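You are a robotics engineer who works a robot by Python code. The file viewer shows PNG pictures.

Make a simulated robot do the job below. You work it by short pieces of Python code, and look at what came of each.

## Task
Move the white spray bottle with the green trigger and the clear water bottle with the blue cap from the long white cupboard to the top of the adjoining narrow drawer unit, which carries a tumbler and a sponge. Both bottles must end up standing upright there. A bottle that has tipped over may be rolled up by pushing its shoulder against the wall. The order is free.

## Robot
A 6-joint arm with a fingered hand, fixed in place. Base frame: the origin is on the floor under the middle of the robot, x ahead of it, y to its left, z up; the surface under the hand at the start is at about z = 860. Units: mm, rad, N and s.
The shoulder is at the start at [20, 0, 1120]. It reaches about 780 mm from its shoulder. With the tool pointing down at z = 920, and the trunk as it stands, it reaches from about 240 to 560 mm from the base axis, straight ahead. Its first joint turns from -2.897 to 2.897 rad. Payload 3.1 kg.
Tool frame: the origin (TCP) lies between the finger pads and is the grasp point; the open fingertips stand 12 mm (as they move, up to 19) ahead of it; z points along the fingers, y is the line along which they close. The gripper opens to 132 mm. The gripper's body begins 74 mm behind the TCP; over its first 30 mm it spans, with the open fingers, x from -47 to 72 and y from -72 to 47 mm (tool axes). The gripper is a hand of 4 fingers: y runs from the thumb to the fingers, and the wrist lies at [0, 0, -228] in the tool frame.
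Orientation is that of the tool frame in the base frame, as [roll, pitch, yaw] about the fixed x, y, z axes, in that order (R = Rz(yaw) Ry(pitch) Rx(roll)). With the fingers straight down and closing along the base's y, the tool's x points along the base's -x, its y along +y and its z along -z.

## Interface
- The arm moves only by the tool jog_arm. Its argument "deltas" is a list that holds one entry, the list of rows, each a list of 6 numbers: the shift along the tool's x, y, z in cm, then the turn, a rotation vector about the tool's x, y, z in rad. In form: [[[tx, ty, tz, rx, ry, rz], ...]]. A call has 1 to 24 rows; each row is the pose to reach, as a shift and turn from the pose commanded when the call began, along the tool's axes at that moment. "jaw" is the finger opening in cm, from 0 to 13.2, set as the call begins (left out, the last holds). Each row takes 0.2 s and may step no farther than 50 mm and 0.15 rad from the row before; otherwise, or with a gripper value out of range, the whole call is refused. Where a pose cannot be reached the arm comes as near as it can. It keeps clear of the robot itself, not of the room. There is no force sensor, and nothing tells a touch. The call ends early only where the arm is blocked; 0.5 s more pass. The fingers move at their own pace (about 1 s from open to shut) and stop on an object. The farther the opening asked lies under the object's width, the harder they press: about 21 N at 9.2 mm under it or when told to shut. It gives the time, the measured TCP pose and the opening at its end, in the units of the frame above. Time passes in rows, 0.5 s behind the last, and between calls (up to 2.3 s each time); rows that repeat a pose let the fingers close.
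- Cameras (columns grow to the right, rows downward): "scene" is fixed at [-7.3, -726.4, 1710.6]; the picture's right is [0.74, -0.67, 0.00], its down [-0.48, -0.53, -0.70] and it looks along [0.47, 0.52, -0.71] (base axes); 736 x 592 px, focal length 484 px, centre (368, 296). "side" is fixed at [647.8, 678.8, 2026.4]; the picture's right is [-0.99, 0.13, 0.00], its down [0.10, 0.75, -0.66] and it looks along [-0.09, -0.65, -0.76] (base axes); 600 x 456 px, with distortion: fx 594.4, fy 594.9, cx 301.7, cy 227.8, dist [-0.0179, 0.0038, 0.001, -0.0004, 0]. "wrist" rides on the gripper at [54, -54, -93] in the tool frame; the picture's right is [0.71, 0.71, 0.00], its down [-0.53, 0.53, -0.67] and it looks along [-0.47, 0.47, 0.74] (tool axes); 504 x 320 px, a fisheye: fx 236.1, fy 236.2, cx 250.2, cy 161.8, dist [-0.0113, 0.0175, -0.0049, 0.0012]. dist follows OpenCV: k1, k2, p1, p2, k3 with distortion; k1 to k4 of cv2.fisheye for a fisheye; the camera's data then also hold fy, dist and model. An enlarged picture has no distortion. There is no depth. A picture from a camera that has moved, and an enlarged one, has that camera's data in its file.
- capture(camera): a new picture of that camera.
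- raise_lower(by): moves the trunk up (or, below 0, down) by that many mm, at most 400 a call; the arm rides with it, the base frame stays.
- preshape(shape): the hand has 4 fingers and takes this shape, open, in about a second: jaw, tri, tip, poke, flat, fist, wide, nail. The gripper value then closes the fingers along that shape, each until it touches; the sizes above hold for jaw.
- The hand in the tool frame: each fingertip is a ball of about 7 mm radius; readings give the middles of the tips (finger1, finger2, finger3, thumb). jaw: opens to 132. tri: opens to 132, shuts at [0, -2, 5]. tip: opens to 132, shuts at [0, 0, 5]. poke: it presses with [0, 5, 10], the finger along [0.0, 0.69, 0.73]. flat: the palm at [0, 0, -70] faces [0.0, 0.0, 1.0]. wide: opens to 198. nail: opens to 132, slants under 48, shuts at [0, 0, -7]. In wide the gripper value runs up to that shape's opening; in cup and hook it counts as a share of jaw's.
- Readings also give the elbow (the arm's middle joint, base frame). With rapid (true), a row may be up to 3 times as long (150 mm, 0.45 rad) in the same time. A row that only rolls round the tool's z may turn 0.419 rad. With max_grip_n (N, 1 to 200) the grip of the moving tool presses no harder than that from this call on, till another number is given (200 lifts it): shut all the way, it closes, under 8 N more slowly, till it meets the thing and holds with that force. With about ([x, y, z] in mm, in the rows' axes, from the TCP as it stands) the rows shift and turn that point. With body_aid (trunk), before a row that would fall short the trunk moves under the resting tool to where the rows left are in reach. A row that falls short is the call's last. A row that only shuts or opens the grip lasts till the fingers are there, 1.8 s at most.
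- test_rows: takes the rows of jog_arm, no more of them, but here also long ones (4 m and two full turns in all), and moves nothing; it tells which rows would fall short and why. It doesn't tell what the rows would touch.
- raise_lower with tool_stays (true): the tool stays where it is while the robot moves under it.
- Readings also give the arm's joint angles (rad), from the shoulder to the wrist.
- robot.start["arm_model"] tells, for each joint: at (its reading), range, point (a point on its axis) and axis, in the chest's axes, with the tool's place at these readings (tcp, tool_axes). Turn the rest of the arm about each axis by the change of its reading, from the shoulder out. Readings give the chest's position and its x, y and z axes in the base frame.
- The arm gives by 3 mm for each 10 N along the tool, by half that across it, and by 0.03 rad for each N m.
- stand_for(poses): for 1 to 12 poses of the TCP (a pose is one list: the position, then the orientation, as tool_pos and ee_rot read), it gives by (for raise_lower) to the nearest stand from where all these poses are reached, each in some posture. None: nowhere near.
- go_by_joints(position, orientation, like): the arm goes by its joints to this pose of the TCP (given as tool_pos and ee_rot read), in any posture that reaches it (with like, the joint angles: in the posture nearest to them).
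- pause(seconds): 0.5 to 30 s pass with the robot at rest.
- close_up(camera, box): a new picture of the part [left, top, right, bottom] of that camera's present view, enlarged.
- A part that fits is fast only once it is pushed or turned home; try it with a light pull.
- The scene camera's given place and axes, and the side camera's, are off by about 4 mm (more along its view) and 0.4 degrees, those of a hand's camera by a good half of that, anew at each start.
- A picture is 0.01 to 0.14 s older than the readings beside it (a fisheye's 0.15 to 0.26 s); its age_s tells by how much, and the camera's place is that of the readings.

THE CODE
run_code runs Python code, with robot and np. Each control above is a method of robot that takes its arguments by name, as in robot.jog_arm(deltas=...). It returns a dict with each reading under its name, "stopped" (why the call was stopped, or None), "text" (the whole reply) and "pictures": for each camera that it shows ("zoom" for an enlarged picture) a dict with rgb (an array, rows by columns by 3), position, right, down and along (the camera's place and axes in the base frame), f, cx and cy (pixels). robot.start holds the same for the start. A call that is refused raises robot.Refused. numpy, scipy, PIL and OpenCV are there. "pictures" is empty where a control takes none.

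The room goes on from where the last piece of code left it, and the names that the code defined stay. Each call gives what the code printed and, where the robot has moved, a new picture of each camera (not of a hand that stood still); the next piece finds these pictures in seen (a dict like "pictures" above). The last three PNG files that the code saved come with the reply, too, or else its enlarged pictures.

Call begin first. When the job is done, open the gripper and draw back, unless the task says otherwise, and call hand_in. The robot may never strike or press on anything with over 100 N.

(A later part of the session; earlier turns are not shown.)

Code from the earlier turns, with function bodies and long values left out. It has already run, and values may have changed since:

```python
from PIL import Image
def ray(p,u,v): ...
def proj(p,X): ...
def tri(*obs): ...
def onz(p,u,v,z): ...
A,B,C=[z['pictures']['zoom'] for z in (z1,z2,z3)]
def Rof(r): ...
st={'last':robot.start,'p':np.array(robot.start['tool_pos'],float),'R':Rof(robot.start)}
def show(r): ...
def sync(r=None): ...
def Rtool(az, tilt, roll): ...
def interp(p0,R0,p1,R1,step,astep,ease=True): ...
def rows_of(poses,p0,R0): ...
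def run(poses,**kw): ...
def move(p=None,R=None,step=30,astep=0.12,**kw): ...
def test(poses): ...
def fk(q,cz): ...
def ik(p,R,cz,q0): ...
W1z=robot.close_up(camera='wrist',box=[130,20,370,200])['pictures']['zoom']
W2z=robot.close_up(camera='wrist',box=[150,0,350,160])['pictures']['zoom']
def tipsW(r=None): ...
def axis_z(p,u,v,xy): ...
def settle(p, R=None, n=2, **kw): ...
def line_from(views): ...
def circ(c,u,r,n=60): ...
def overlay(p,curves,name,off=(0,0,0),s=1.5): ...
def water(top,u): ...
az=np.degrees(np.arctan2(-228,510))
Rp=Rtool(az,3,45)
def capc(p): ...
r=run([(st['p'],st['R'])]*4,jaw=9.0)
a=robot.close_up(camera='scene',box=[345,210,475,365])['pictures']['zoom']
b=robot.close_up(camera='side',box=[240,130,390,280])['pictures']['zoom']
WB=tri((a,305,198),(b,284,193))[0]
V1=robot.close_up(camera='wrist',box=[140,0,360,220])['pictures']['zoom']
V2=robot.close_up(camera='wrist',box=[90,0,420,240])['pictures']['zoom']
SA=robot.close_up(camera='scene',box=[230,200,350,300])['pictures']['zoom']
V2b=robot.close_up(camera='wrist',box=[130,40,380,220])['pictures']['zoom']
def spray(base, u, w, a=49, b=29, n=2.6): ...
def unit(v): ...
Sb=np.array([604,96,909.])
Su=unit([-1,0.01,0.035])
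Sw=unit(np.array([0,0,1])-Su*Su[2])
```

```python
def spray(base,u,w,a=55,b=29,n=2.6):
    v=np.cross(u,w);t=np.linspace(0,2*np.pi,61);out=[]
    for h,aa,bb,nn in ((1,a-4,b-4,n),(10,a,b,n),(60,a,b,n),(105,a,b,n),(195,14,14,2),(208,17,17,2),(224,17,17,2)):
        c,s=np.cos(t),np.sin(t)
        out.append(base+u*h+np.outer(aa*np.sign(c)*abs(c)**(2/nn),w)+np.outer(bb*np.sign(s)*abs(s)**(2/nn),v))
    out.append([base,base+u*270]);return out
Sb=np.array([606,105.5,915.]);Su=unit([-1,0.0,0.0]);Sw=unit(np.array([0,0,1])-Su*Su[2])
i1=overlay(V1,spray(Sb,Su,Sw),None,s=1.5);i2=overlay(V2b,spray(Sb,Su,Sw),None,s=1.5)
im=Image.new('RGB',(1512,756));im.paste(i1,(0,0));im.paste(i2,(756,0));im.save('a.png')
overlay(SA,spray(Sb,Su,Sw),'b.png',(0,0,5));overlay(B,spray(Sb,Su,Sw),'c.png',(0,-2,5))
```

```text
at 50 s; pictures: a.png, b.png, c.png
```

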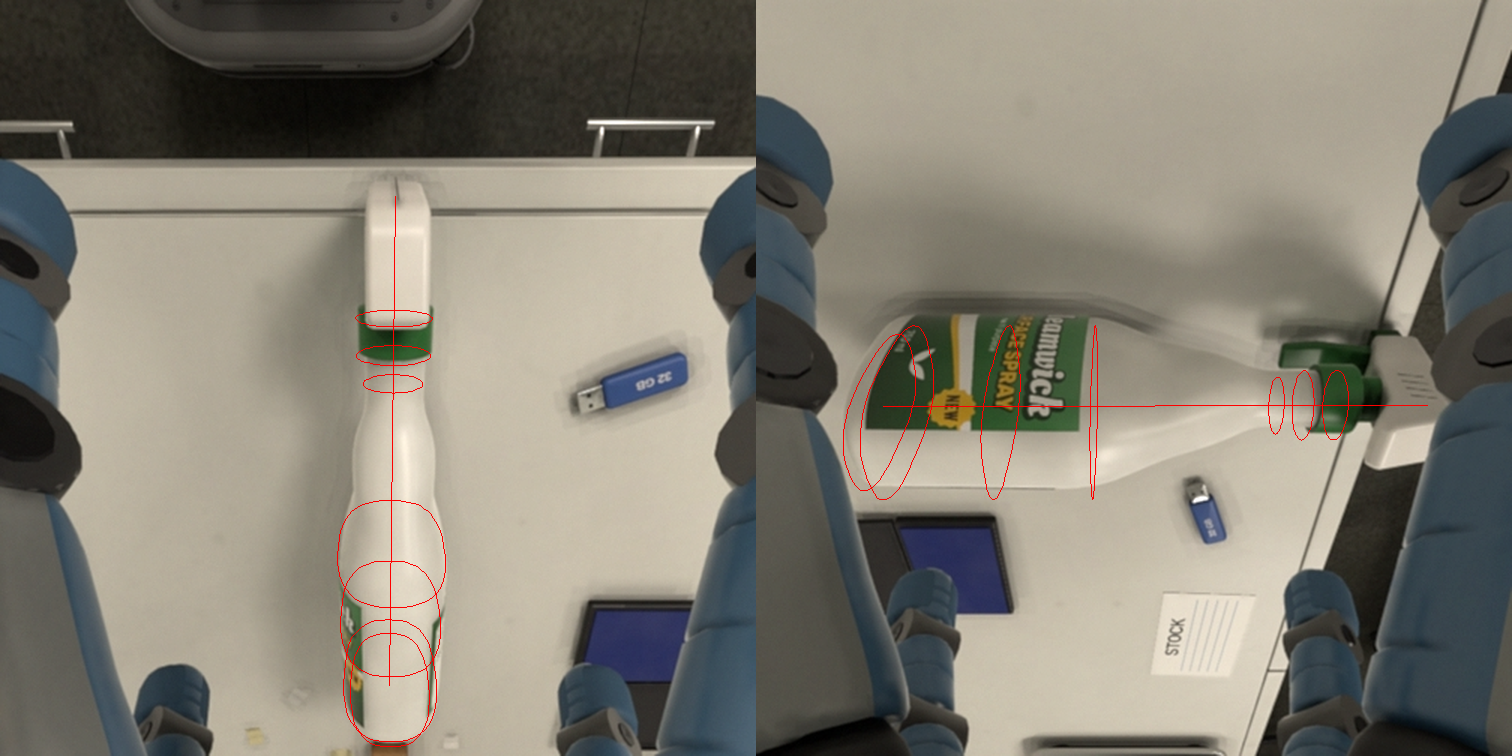

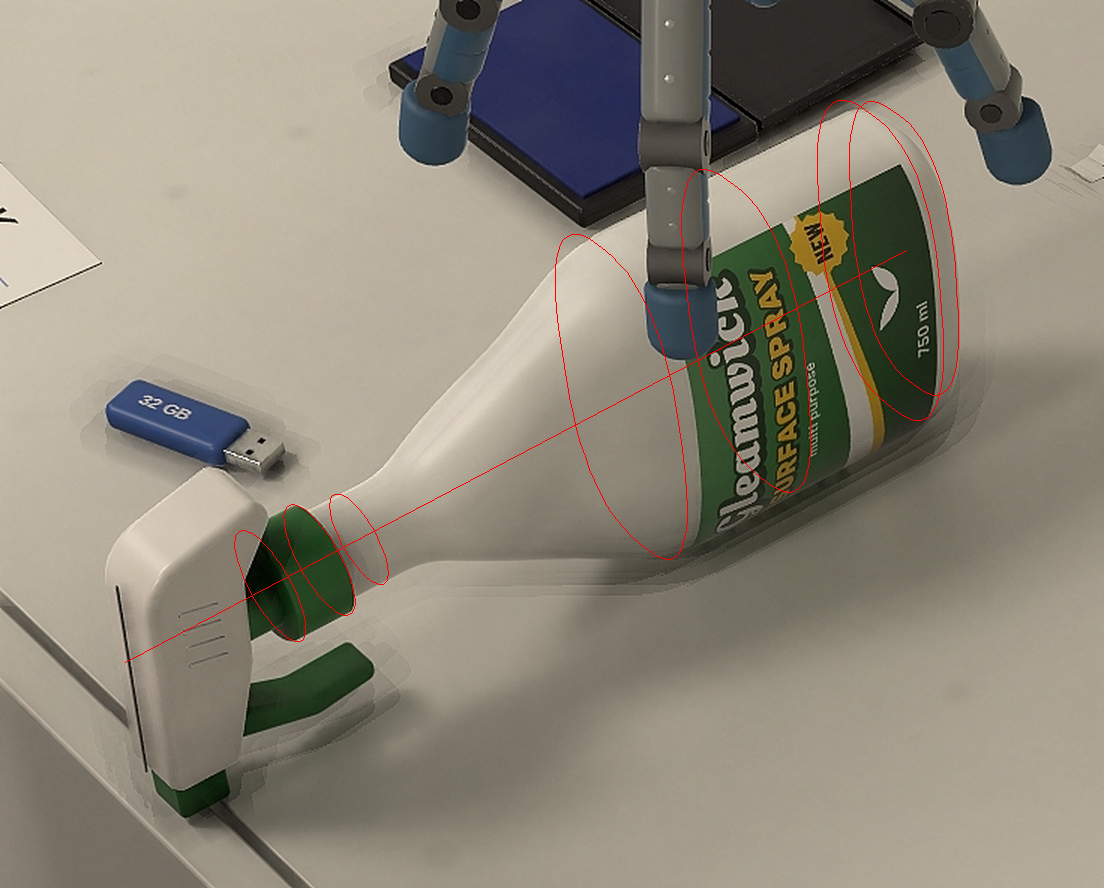

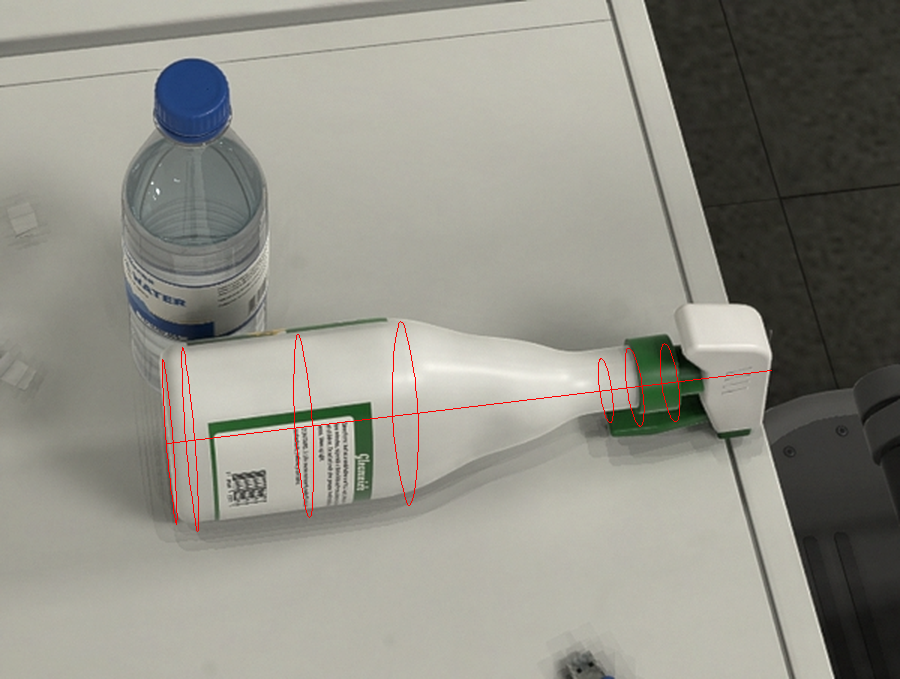

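```python
Rs=Rtool(0,20,135)
Gs=np.array([526,104,907.])-5*Rs[:,2]
q=np.array([-0.2,0.9,0,1.1,0,0.8,0.8])
def chk(ws,cz,q):
    for p,R in ws:
        q,e=ik(np.array(p,float),R,cz,q);pts=fk(q,cz)[2]
        print(np.array(p).round(),q.round(2),round(e,1),'elbow',pts[3].round(),'wrist',pts[5].round())
    return q
ws=[(Gs,Rs),(Gs+[0,0,100],Rs),([510,80,1080],Rtool(5,25,135)),([510,80,1080],Rtool(9,25,45)),([510,80,1080],Rtool(9,25,-45)),([560,60,1120],Rtool(6,45,-45)),([620,0,1200],Rtool(0,70,-45)),([540,-245,1200],Rtool(-24,70,-45)),([560,-405,1200],Rtool(-36,70,-45)),([565,-410,1100],Rtool(-36,70,-45)),([565,-410,1000],Rtool(-36,70,-45)),([565,-410,943],Rtool(-36,70,-45)),([565,-410,943],Rtool(-28,70,-45))]
for cz in (1218,1120):
    print(cz);chk(ws,cz,q)
move([480,90,1090],Rtool(0,10,45),astep=.14)
move(Gs-130*Rs[:,2],Rs,astep=.14)
V3=robot.close_up(camera='wrist',box=[130,0,380,200])['pictures']['zoom']
overlay(V3,spray(np.array([606,104,915.]),Su,Sw),'a.png',s=2)
```

```text
1218
[524. 104. 912.] [-0.24  1.05  0.    1.47 -0.29  0.29  1.29] 0.0 elbow [ 267.   60. 1326.] wrist [ 446.  104. 1126.]
[ 524.  104. 1012.] [-0.24  0.8   0.    1.53 -0.18  0.48  1.17] 0.0 elbow [ 233.   52. 1387.] wrist [ 446.  104. 1226.]
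[ 510   80 1080] [-0.18  0.55  0.    1.72 -0.09  0.44  0.96] 0.0 elbow [ 189.   30. 1435.] wrist [ 414.   72. 1287.]
[ 510   80 1080] [-0.16  0.55  0.    1.72 -0.01  0.43 -0.77] 0.0 elbow [ 190.   27. 1435.] wrist [ 415.   65. 1287.]
[ 510   80 1080] [-0.16  0.55  0.    1.72 -0.01  0.43 -2.34] 0.0 elbow [ 190.   27. 1435.] wrist [ 415.   65. 1287.]
[ 560   60 1120] [-0.11  0.51  0.    1.82 -0.26  0.03 -2.09] 0.0 elbow [ 182.   18. 1442.] wrist [ 400.   43. 1281.]
[ 620    0 1200] [-0.    0.53  0.    1.8   0.   -0.41 -2.36] 0.0 elbow [ 186.   -0. 1440.] wrist [ 406.   -0. 1278.]
[ 540 -245 1200] [ 0.45  0.45  0.    1.93 -0.07 -0.46 -2.31] 0.0 elbow [ 155.  -66. 1451.] wrist [ 344. -158. 1278.]
[ 560 -405 1200] [ 0.65  0.76  0.    1.37 -0.09 -0.21 -2.28] 0.0 elbow [ 190. -130. 1394.] wrist [ 387. -279. 1278.]
[ 565 -410 1100] [ 0.65  1.    0.    1.34 -0.05 -0.41 -2.32] 0.0 elbow [ 217. -152. 1340.] wrist [ 392. -284. 1178.]
[ 565 -410 1000] [ 0.65  1.27  0.    1.19 -0.04 -0.55 -2.33] 0.0 elbow [ 236. -166. 1268.] wrist [ 392. -284. 1078.]
[ 565 -410  943] [ 0.65  1.46  0.    1.03 -0.04 -0.57 -2.33] 0.0 elbow [ 240. -168. 1215.] wrist [ 392. -284. 1021.]
[ 565 -410  943] [ 0.71  1.48  0.    0.99 -0.4  -0.58 -2.1 ] 0.0 elbow [ 229. -182. 1212.] wrist [ 376. -309. 1021.]
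1120
[524. 104. 912.] [-0.24  0.8   0.    1.53 -0.18  0.48  1.17] 0.0 elbow [ 234.   52. 1288.] wrist [ 446.  104. 1126.]
[ 524.  104. 1012.] [-0.24  0.62  0.    1.45 -0.12  0.74  1.1 ] 0.0 elbow [ 200.   44. 1326.] wrist [ 446.  104. 1226.]
[ 510   80 1080] [-0.18  0.4   0.    1.56 -0.06  0.74  0.91] 0.0 elbow [ 156.   24. 1360.] wrist [ 414.   72. 1287.]
[ 510   80 1080] [-0.16  0.4   0.    1.57 -0.01  0.74 -0.77] 0.0 elbow [ 156.   22. 1360.] wrist [ 415.   65. 1287.]
[ 510   80 1080] [-0.16  0.4   0.    1.57 -0.01  0.74 -2.35] 0.0 elbow [ 156.   22. 1360.] wrist [ 415.   65. 1287.]
[ 560   60 1120] [-0.12  0.35  0.    1.67 -0.02  0.34 -2.33] 0.0 elbow [ 143.   13. 1368.] wrist [ 400.   43. 1281.]
[ 620    0 1200] [-0.    0.36  0.    1.66  0.02 -0.1  -2.38] 0.0 elbow [ 148.   -1. 1366.] wrist [ 406.   -0. 1278.]
[ 540 -245 1200] [ 0.45  0.27  0.    1.79 -0.2  -0.15 -2.17] 0.0 elbow [ 116.  -47. 1376.] wrist [ 344. -158. 1278.]
[ 560 -405 1200] [ 0.65  0.64  0.    1.21  0.27  0.07 -2.63] 0.0 elbow [ 172. -117. 1320.] wrist [ 387. -279. 1278.]
[ 565 -410 1100] [ 0.65  0.79  0.    1.32 -0.11 -0.2  -2.26] 0.0 elbow [ 194. -134. 1290.] wrist [ 392. -284. 1178.]
[ 565 -410 1000] [ 0.65  1.    0.    1.33 -0.05 -0.42 -2.32] 0.0 elbow [ 218. -152. 1241.] wrist [ 392. -284. 1078.]
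[ 565 -410  943] [ 0.65  1.15  0.    1.27 -0.04 -0.5  -2.33] 0.0 elbow [ 230. -161. 1202.] wrist [ 392. -284. 1021.]
[ 565 -410  943] [ 0.71  1.16  0.    1.25 -0.44 -0.52 -2.05] 0.0 elbow [ 220. -175. 1199.] wrist [ 376. -309. 1021.]
t 53.6 pos [479.5, 89.1, 1090.5] rot [3.015, 0.126, 2.346] w 131.9 stopped None
  q [-0.208, 0.583, 0.0, 1.539, -0.049, 0.843, -0.545] chest z 1218.3 tips [[72.9, -0.1, 4.8], [-0.4, 72.6, 5.4], [-72.8, -0.3, 5.8], [0.2, -72.9, 5.8]]
  err [-0.5 -0.9  0.5] [-0.    -0.004 -0.002]
t 57.5 pos [479.0, 102.8, 1034.4] rot [2.887, -0.25, 0.816] w 131.9 stopped None
  q [-0.262, 0.606, 0.0, 1.789, -0.222, 0.41, 1.237] chest z 1218.3 tips [[72.9, -0.1, 4.8], [-0.4, 72.6, 5.4], [-72.8, -0.3, 5.8], [0.2, -72.9, 5.8]]
  err [-0.827 -1.2    0.541] [ 0.002 -0.006 -0.001]
at 57 s; pictures: scene, wrist, side, a.png
```

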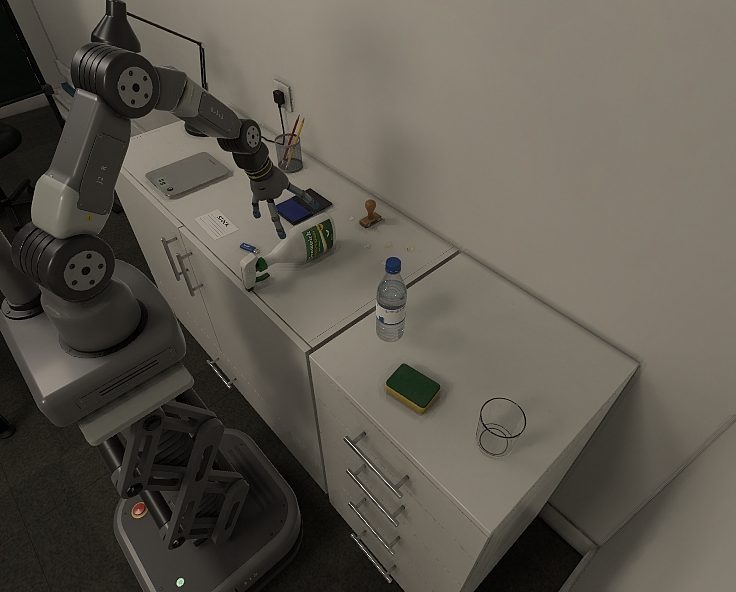

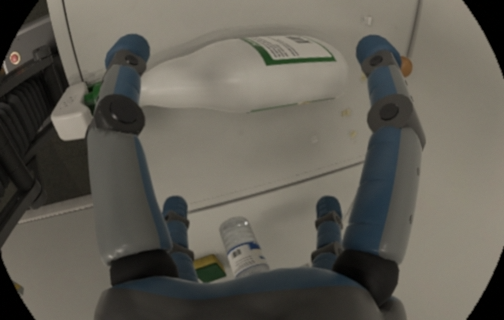

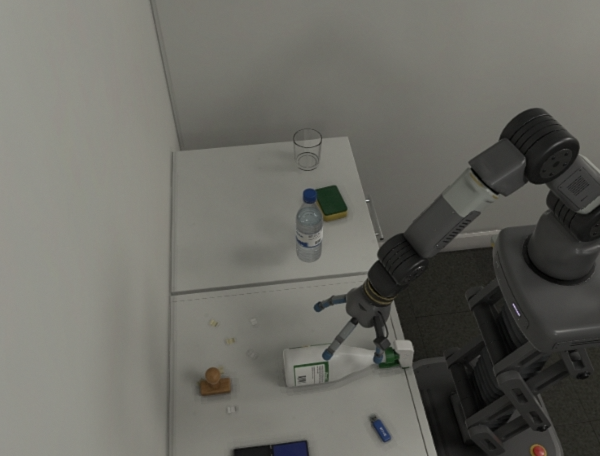

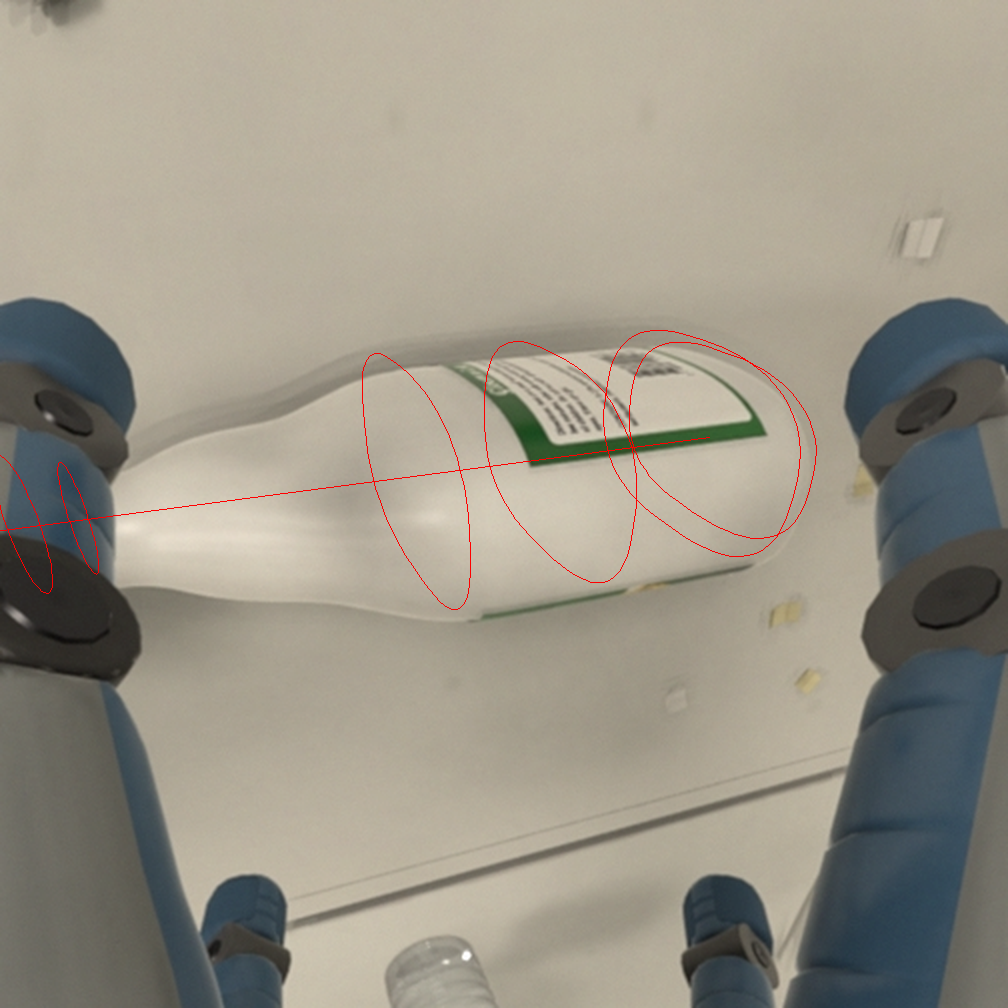

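```python
def rest(s=0.6): st['last']=robot.pause(seconds=s); return st['last']
def zoom(cam,box): return robot.close_up(camera=cam,box=box)['pictures']['zoom']
rest()
V3=zoom('wrist',[130,0,380,200])
Sb=np.array([606,101.5,915.])
Gs=np.array([526,102,907.])-5*Rs[:,2]
move(Gs-65*Rs[:,2],Rs,step=15);rest()
V4=zoom('wrist',[120,0,390,230])
def pair(ims,name):
    im=Image.new('RGB',(sum(i.width for i in ims),max(i.height for i in ims)));x=0
    for i in ims: im.paste(i,(x,0));x+=i.width
    im.save(name)
pair([overlay(V3,spray(Sb,Su,Sw),None),overlay(V4,spray(Sb,Su,Sw),None)],'a.png')
pair([overlay(V2b,spray(Sb,Su,Sw),None),overlay(W1z,spray(Sb,Su,Sw),None)],'b.png')
Image.fromarray(zoom('scene',[230,170,360,300])['rgb']).save('c.png')
```

```text
t 59.7 pos [501.8, 100.8, 973.8] rot [2.888, -0.244, 0.817] w 131.9 stopped None
  q [-0.246, 0.81, 0.0, 1.679, -0.269, 0.319, 1.272] chest z 1218.3 tips [[72.9, -0.1, 4.8], [-0.4, 72.6, 5.4], [-72.8, -0.3, 5.8], [0.2, -72.9, 5.8]]
  err [-0.259 -1.2    1.022] [-0.001 -0.001  0.   ]
at 60 s; pictures: scene, wrist, side, a.png, b.png, c.png
```

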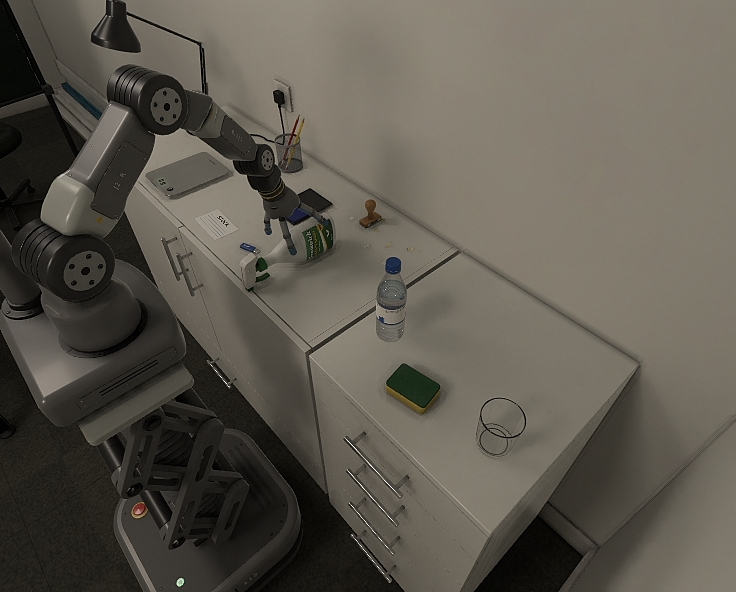

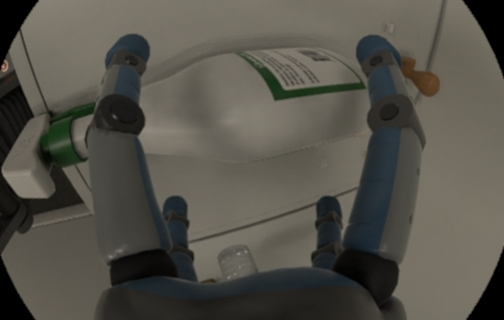

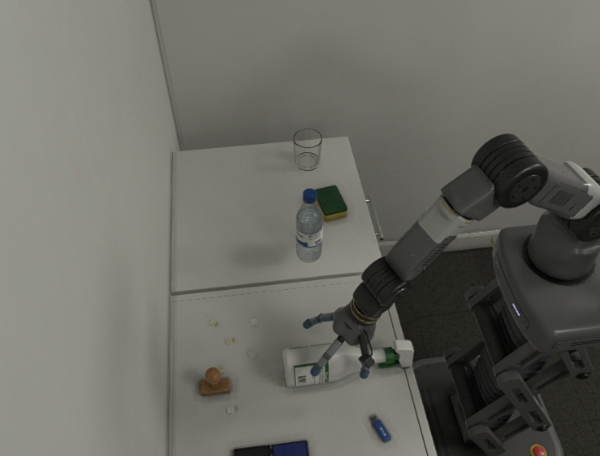

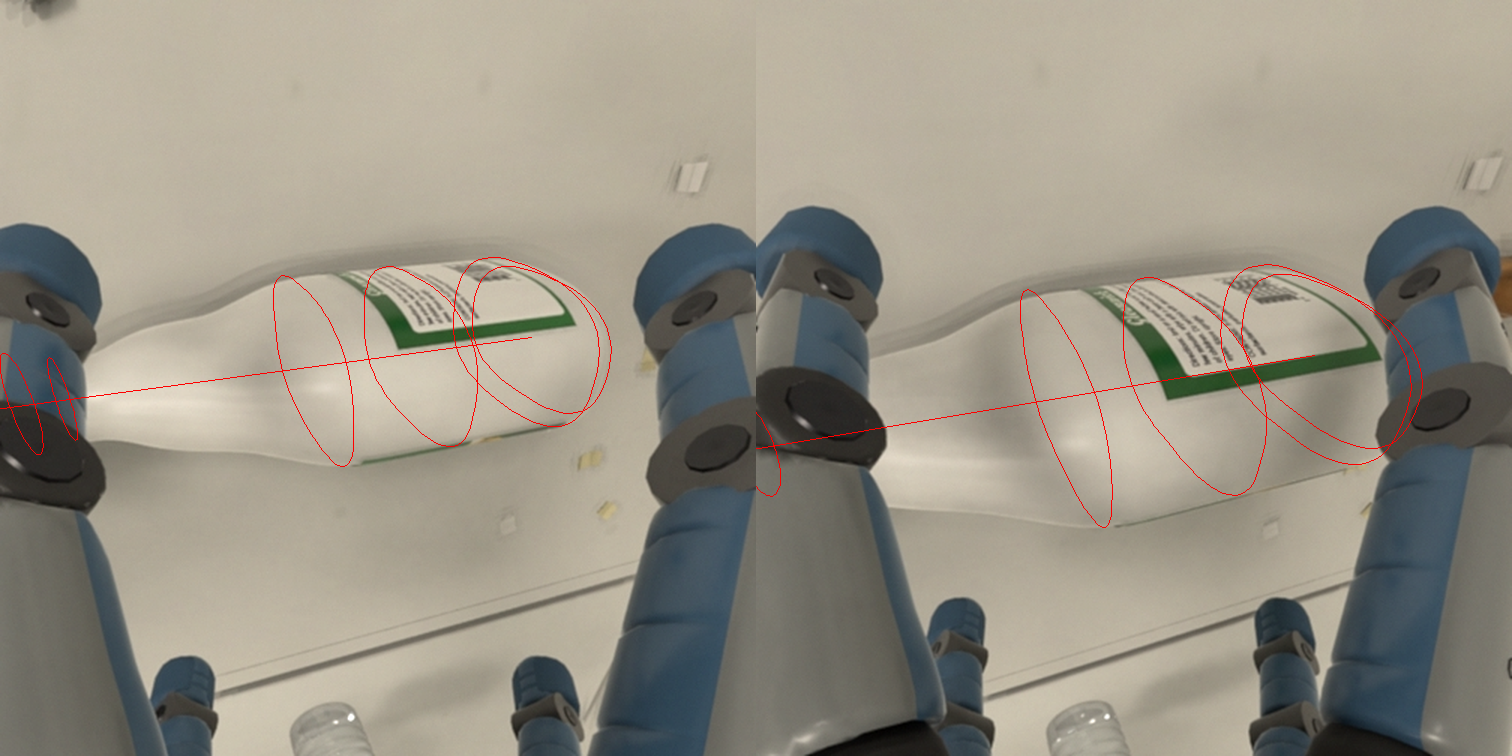

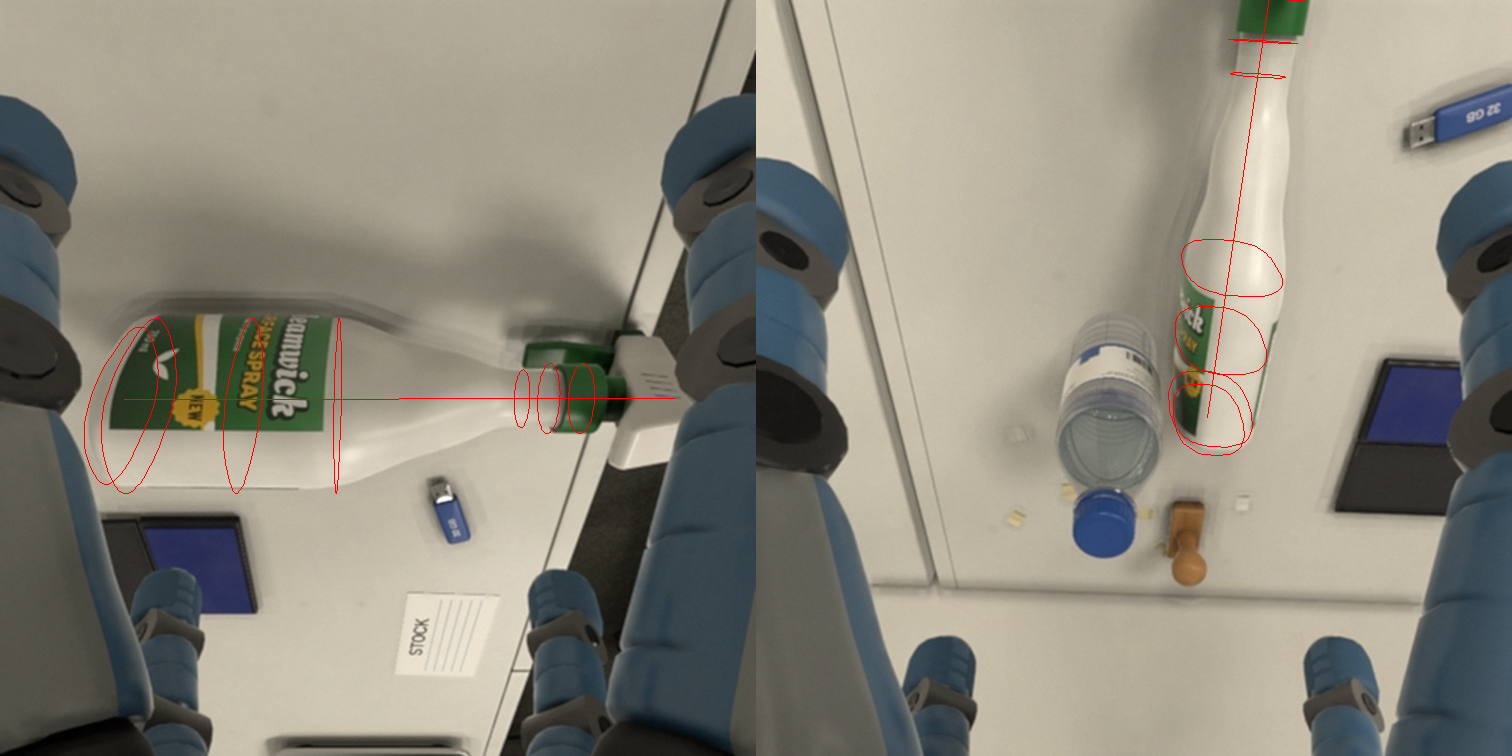

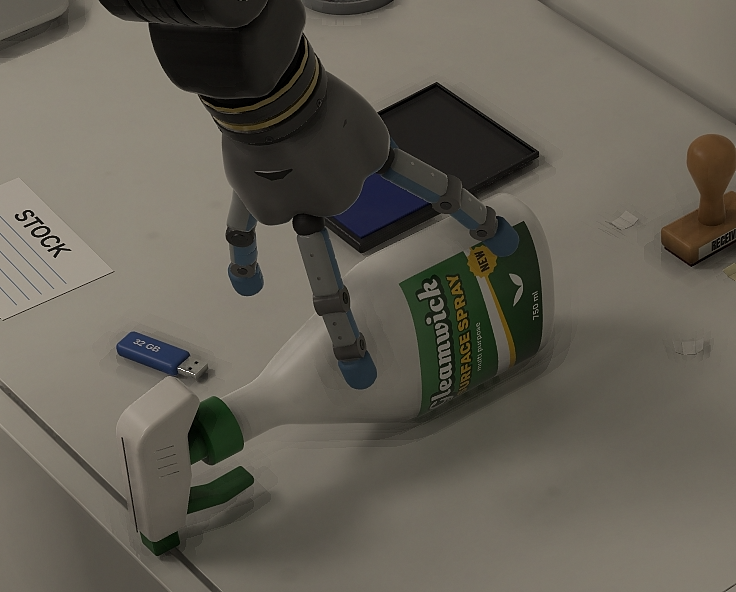

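```python
Sb=np.array([604,102,914.])
Gs=np.array([528,102.5,907.])-5*Rs[:,2]
move(Gs-20*Rs[:,2],Rs,step=12)
move(Gs,Rs,step=7);rest()
print(tipsW())
V5=zoom('wrist',[100,0,410,280]);A8=zoom('scene',[230,180,360,300]);B8=zoom('side',[270,300,430,420])
```

```text
t 61.9 pos [519.5, 103.6, 931.7] rot [2.887, -0.244, 0.817] w 131.9 stopped None
  q [-0.236, 0.97, 0.0, 1.548, -0.284, 0.29, 1.281] chest z 1218.3 tips [[72.9, -0.1, 4.8], [-0.4, 72.6, 5.4], [-72.8, -0.3, 5.8], [0.2, -72.9, 5.8]]
  err [0.051 1.1   1.208] [-0.002 -0.002 -0.   ]
t 63.3 pos [526.8, 102.2, 913.3] rot [2.887, -0.244, 0.817] w 131.9 stopped None
  q [-0.232, 1.038, 0.0, 1.487, -0.286, 0.283, 1.281] chest z 1217.9 tips [[72.9, -0.1, 4.8], [-0.4, 72.6, 5.4], [-72.8, -0.3, 5.8], [0.2, -72.9, 5.8]]
  err [ 0.51  -0.3    1.602] [-0.002 -0.002 -0.   ]
[[576.799 153.638 926.48 ]
 [576.593  50.399 925.975]
 [480.245  50.695 890.292]
 [480.524 153.65  890.185]]
at 64 s; pictures: scene, wrist, side, 094_zoom.png, 095_zoom.png, 096_zoom.png
```

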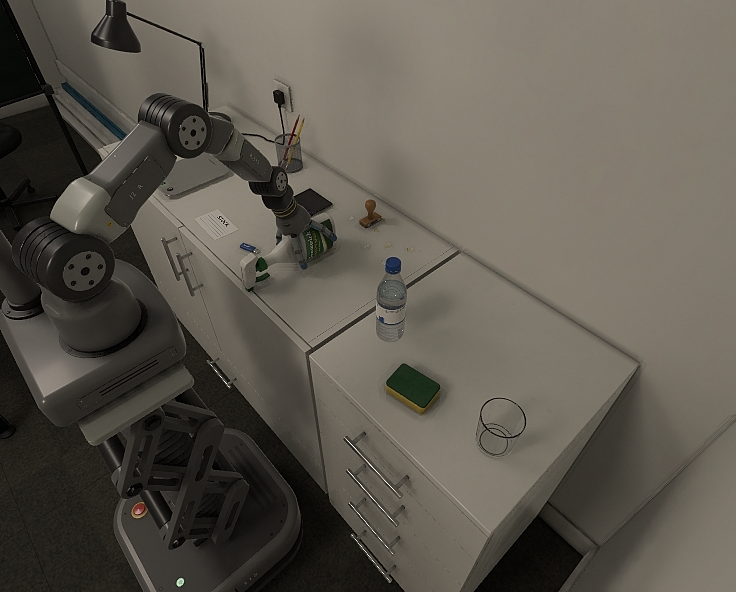

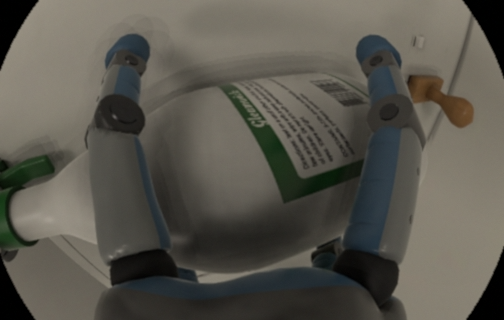

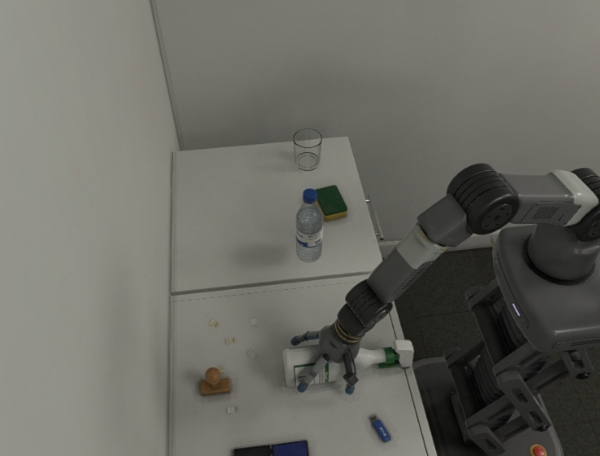

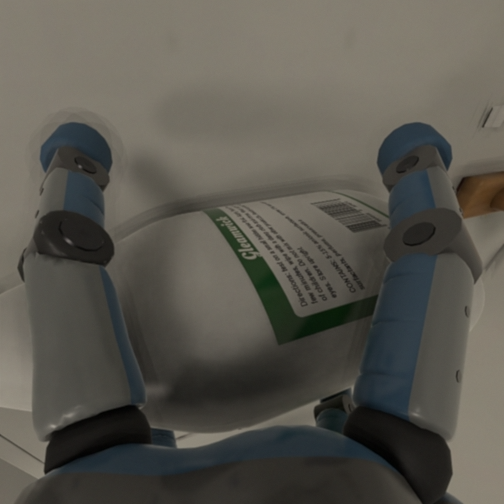

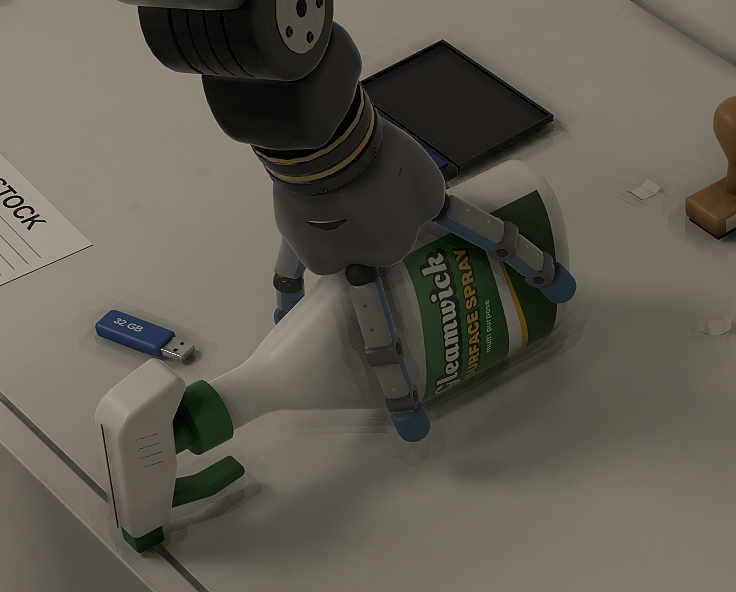

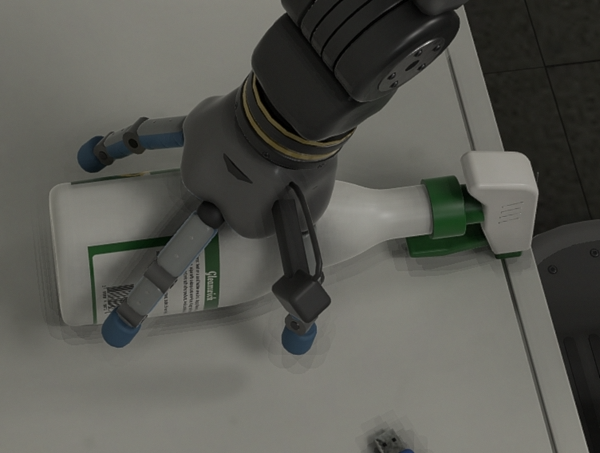

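```python
r=run([(Gs+3*Rs[:,2],Rs)]*2);show(r)
r=run([(st['p'],st['R'])]*3,jaw=10.5,max_grip_n=200);show(r)
r=run([(st['p'],st['R'])]*8,jaw=0);show(r);rest()
print(tipsW())
V6=zoom('wrist',[100,0,410,280]);A9=zoom('scene',[230,180,360,300]);B9=zoom('side',[270,300,430,420])
```

```text
t 64.4 pos [527.8, 101.2, 908.9] rot [2.887, -0.244, 0.817] w 131.9 stopped None
  q [-0.23, 1.049, 0.0, 1.477, -0.286, 0.281, 1.278] chest z 1217.9 tips [[72.9, -0.1, 4.8], [-0.4, 72.6, 5.4], [-72.8, -0.3, 5.8], [0.2, -72.9, 5.8]]
t 66.1 pos [527.5, 101.3, 908.9] rot [2.887, -0.244, 0.817] w 104.0 stopped None
  q [-0.23, 1.049, 0.0, 1.478, -0.286, 0.281, 1.279] chest z 1217.9 tips [[58.5, -1.2, 5.0], [-0.2, 59.4, 5.1], [-58.9, 0.4, 5.6], [0.2, -60.4, 5.1]]
t 69.6 pos [527.8, 101.1, 908.6] rot [2.885, -0.246, 0.819] w 73.9 stopped None
  q [-0.23, 1.049, 0.0, 1.48, -0.295, 0.276, 1.286] chest z 1217.9 tips [[44.9, 0.1, 4.7], [0.1, 45.7, 5.7], [-41.7, -0.3, 5.5], [0.0, -43.7, 5.2]]
[[559.235 132.834 915.05 ]
 [560.2    68.911 914.426]
 [501.883  71.761 893.111]
 [500.569 131.934 892.865]]
at 70 s; pictures: scene, wrist, side, 102_zoom.png, 103_zoom.png, 104_zoom.png
```

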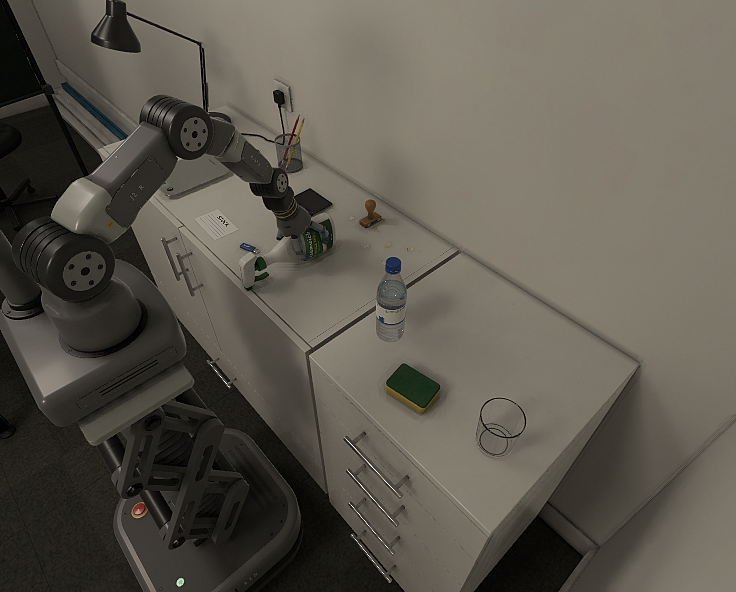

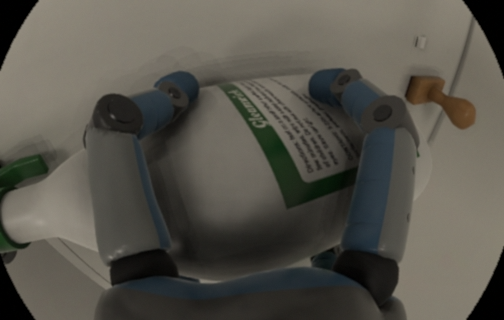

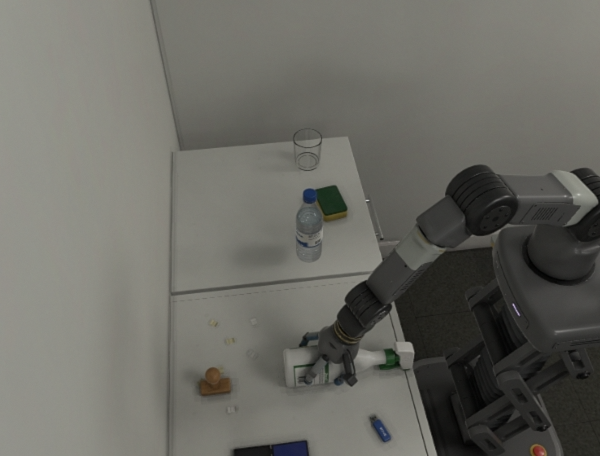

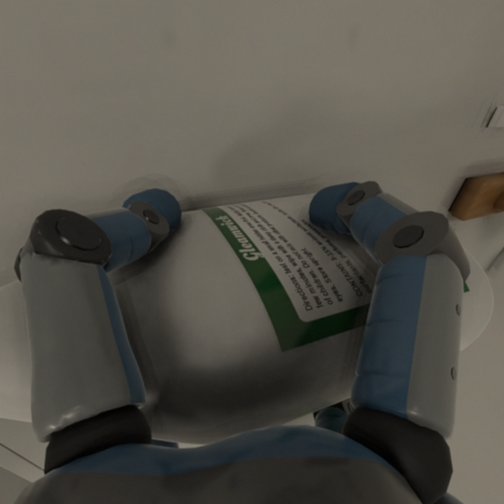

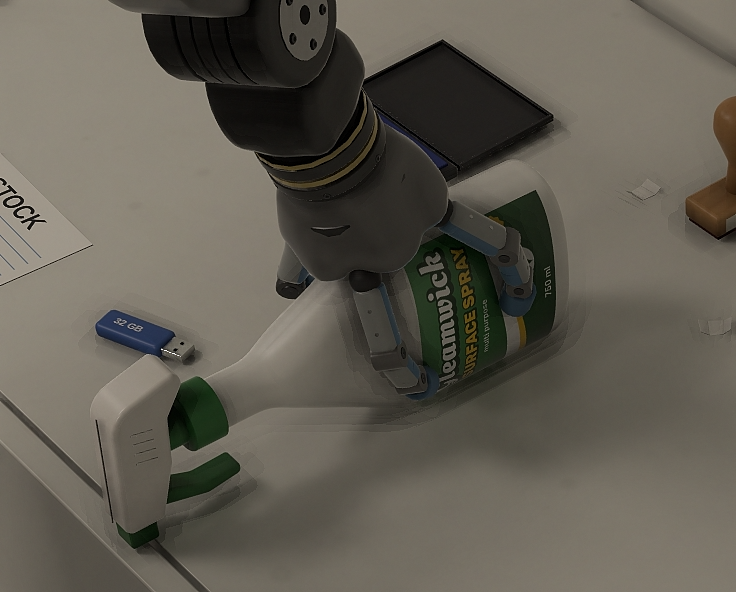

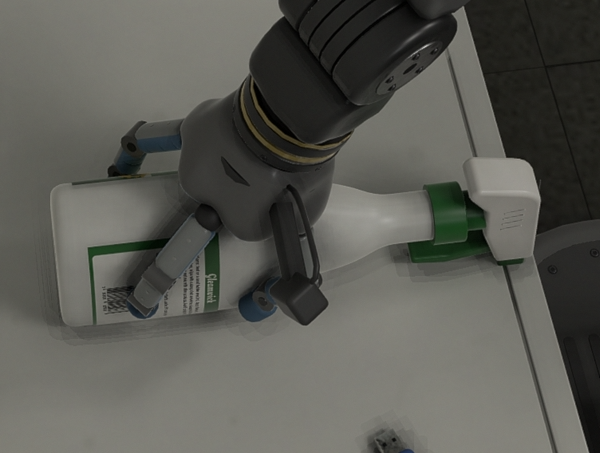

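```python
r=st['last'];Pm=np.array(r['tool_pos']);Rm=Rof(r)
Sb=np.array([603.5,101.5,914.]);Su=unit([-1,0.018,0])
bT=Rm.T@(Sb-Pm);uT=Rm.T@Su;wT=Rm.T@np.array([0,0,1.])
def sprayNow():
    r=st['last'];P=np.array(r['tool_pos']);R=Rof(r);return P+R@bT,R@uT,R@wT
move(st['p']+[0,0,25],step=5);rest(1)
V7=zoom('wrist',[100,0,410,280]);rest(2);V7b=zoom('wrist',[100,0,410,280]);show(st['last'])
A10=zoom('scene',[230,180,360,300]);B10=zoom('side',[270,300,430,420])
pair([Image.fromarray(x['rgb']) for x in (V6,V7,V7b)],'a.png')
overlay(A10,spray(*sprayNow(),a=53.5),'b.png',(0,0,5));overlay(B10,spray(*sprayNow(),a=53.5),'c.png',(0,0,5))
```

```text
t 72.3 pos [527.7, 101.2, 934.7] rot [2.885, -0.246, 0.819] w 73.9 stopped None
  q [-0.23, 0.976, 0.0, 1.515, -0.26, 0.312, 1.25] chest z 1218.5 tips [[44.9, 0.1, 4.7], [0.1, 45.7, 5.7], [-41.7, -0.3, 5.5], [0.0, -43.7, 5.2]]
  err [ 0.384 -1.3    0.821] [-0.002 -0.005  0.001]
t 75.3 pos [527.8, 101.3, 934.6] rot [2.885, -0.246, 0.819] w 73.9 stopped None
  q [-0.23, 0.976, 0.0, 1.515, -0.26, 0.312, 1.25] chest z 1218.5 tips [[44.9, 0.1, 4.7], [0.1, 45.7, 5.7], [-41.7, -0.3, 5.5], [0.0, -43.7, 5.2]]
at 75 s; pictures: scene, wrist, side, a.png, b.png, c.png
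```

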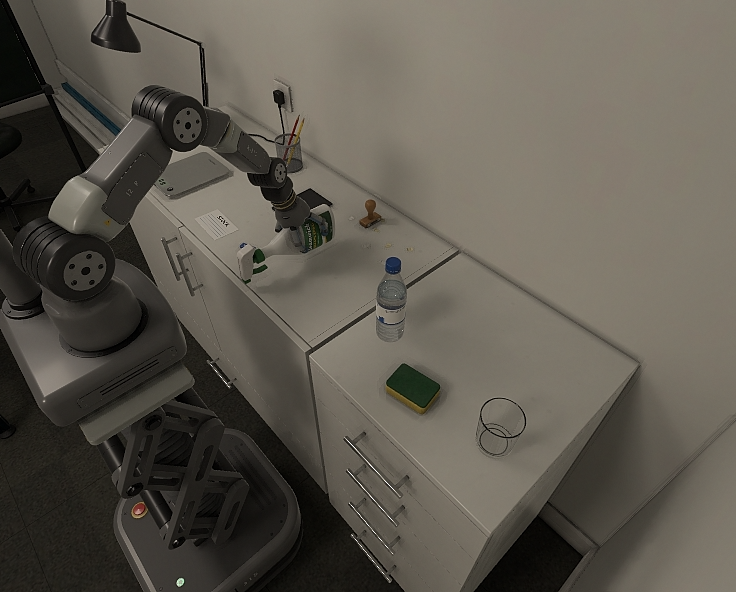

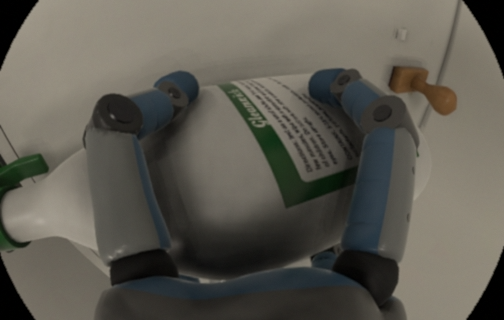

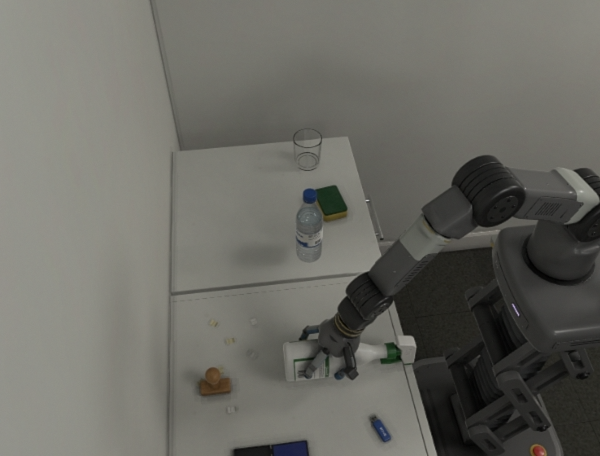

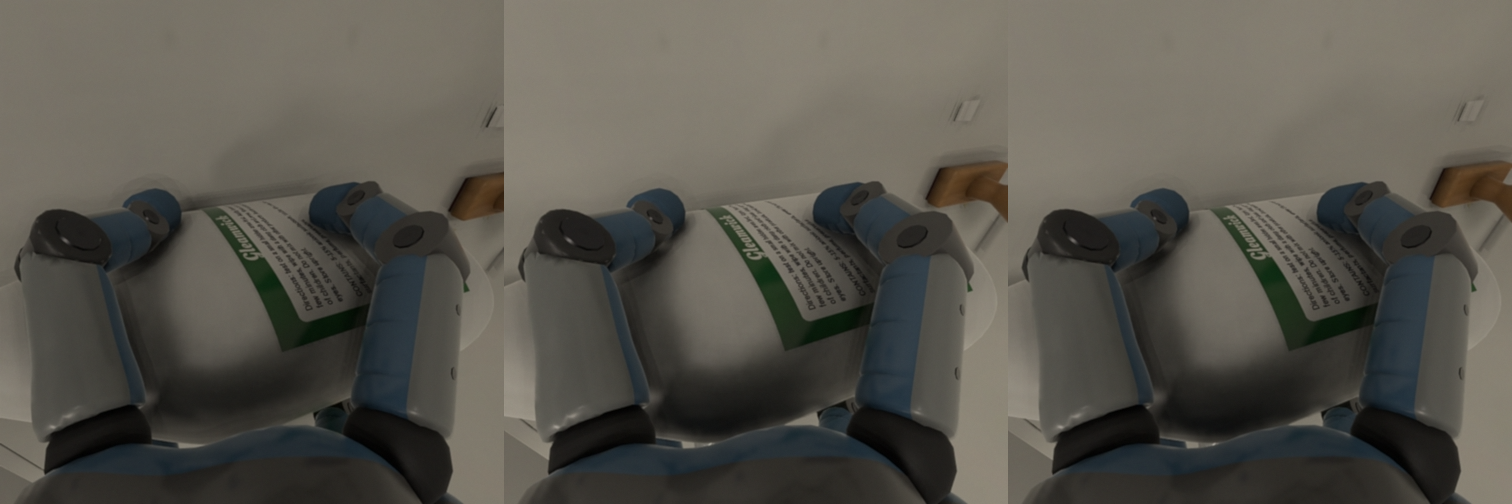

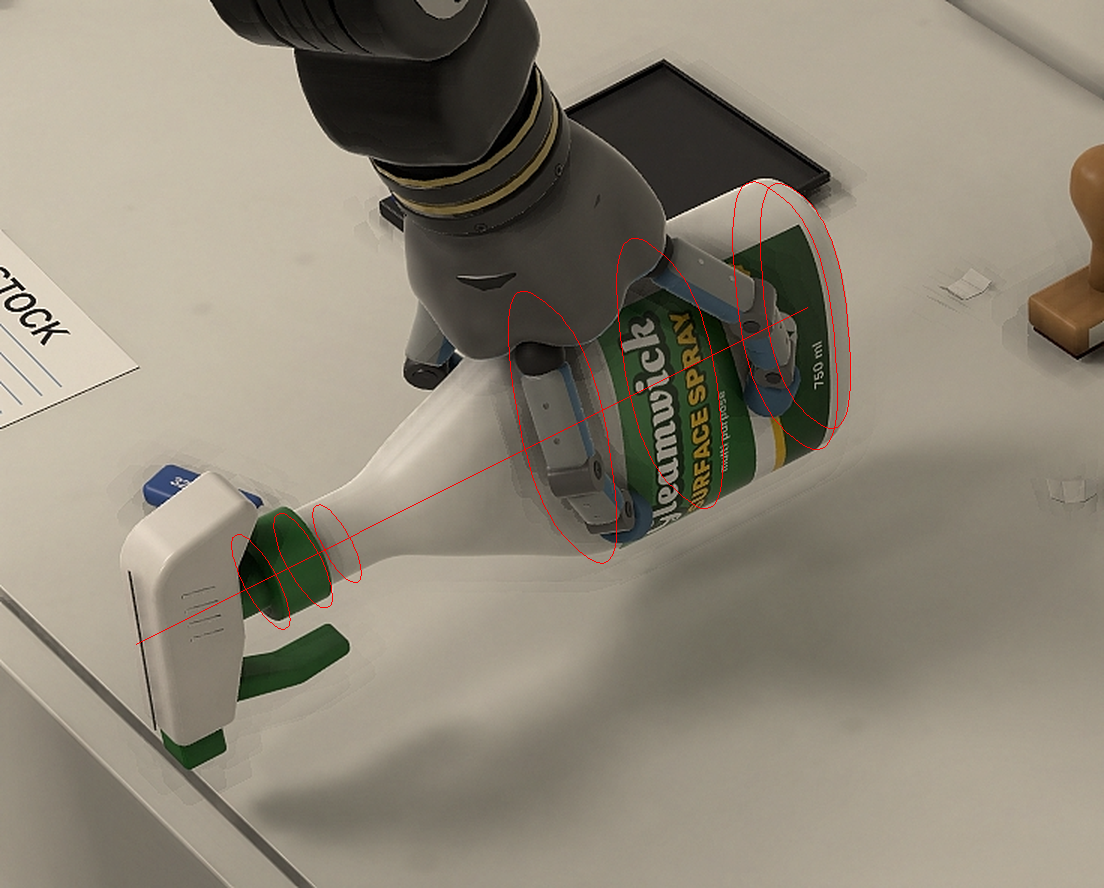

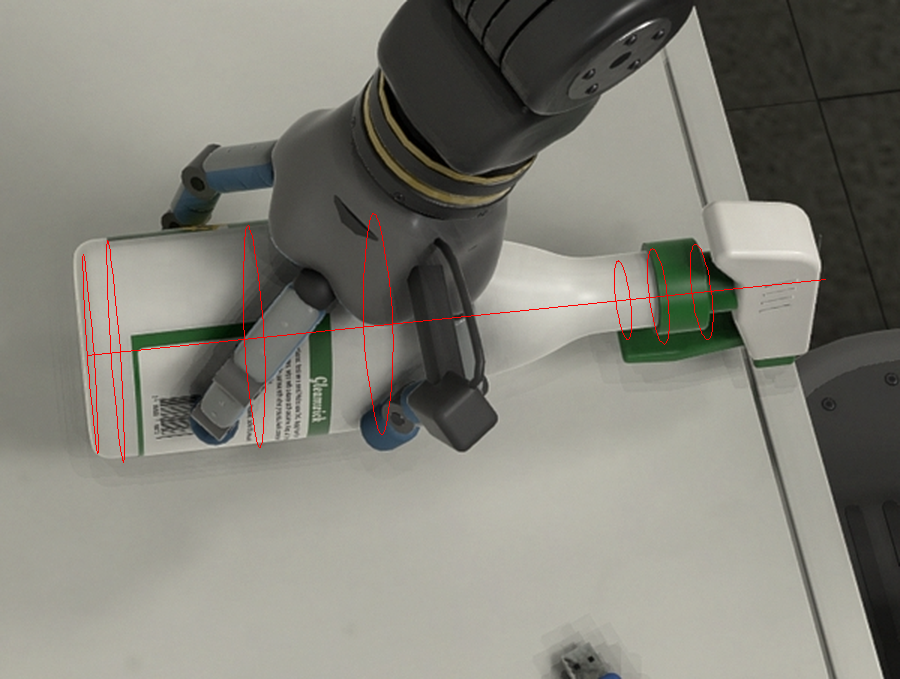

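```python
def polar(r,azd,z): return np.array([r*np.cos(np.radians(azd)),r*np.sin(np.radians(azd)),z])
move(polar(525,10,1020),Rtool(10,20,135),step=18,astep=.06)
move(polar(525,10,1030),Rtool(10,20,45),astep=.11)
move(polar(525,10,1050),Rtool(10,20,-45),astep=.11);rest()
V8=zoom('wrist',[100,0,410,280])
pair([Image.fromarray(x['rgb']) for x in (V7b,V8)],'a.png')
test(interp(st['p'],st['R'],polar(620,10,1150),Rtool(10,70,-45),30,.07))
```

```text
t 77.4 pos [518.1, 90.2, 1021.0] rot [2.892, -0.243, 0.992] w 74.0 stopped None
  q [-0.178, 0.728, 0.0, 1.613, -0.002, 0.454, 0.792] chest z 1218.5 tips [[44.9, 0.1, 4.7], [0.1, 45.7, 5.7], [-41.7, -0.3, 5.5], [0.0, -43.7, 5.2]]
  err [ 1.076 -0.965  1.   ] [0.    0.003 0.002]
t 82.3 pos [516.7, 90.4, 1030.7] rot [2.887, 0.246, 2.492] w 74.0 stopped None
  q [-0.18, 0.703, 0.0, 1.62, -0.003, 0.466, -0.77] chest z 1218.5 tips [[44.9, 0.1, 4.7], [-0.5, 45.0, 4.6], [-41.4, 0.7, 4.5], [0.0, -43.7, 5.2]]
  err [-0.324 -0.765  0.7  ] [ 0.001 -0.003 -0.007]
t 87.2 pos [515.8, 91.2, 1051.1] rot [-2.892, 0.245, -2.156] w 73.9 stopped None
  q [-0.18, 0.66, 0.0, 1.611, 0.0, 0.52, -2.344] chest z 1218.5 tips [[44.9, 0.1, 4.7], [-0.5, 45.0, 4.6], [-42.8, 0.3, 4.5], [0.0, -43.7, 5.2]]
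  err [-1.224  0.035  1.1  ] [ 0.002  0.001 -0.005]
every row is in reach
fingertips at the last pose, as now bent (base frame): [[609.0, 74.0, 1120.0], [598.0, 137.0, 1120.0], [619.0, 138.0, 1178.0], [630.0, 78.0, 1179.0]]
at 88 s; pictures: scene, wrist, side, a.png
```

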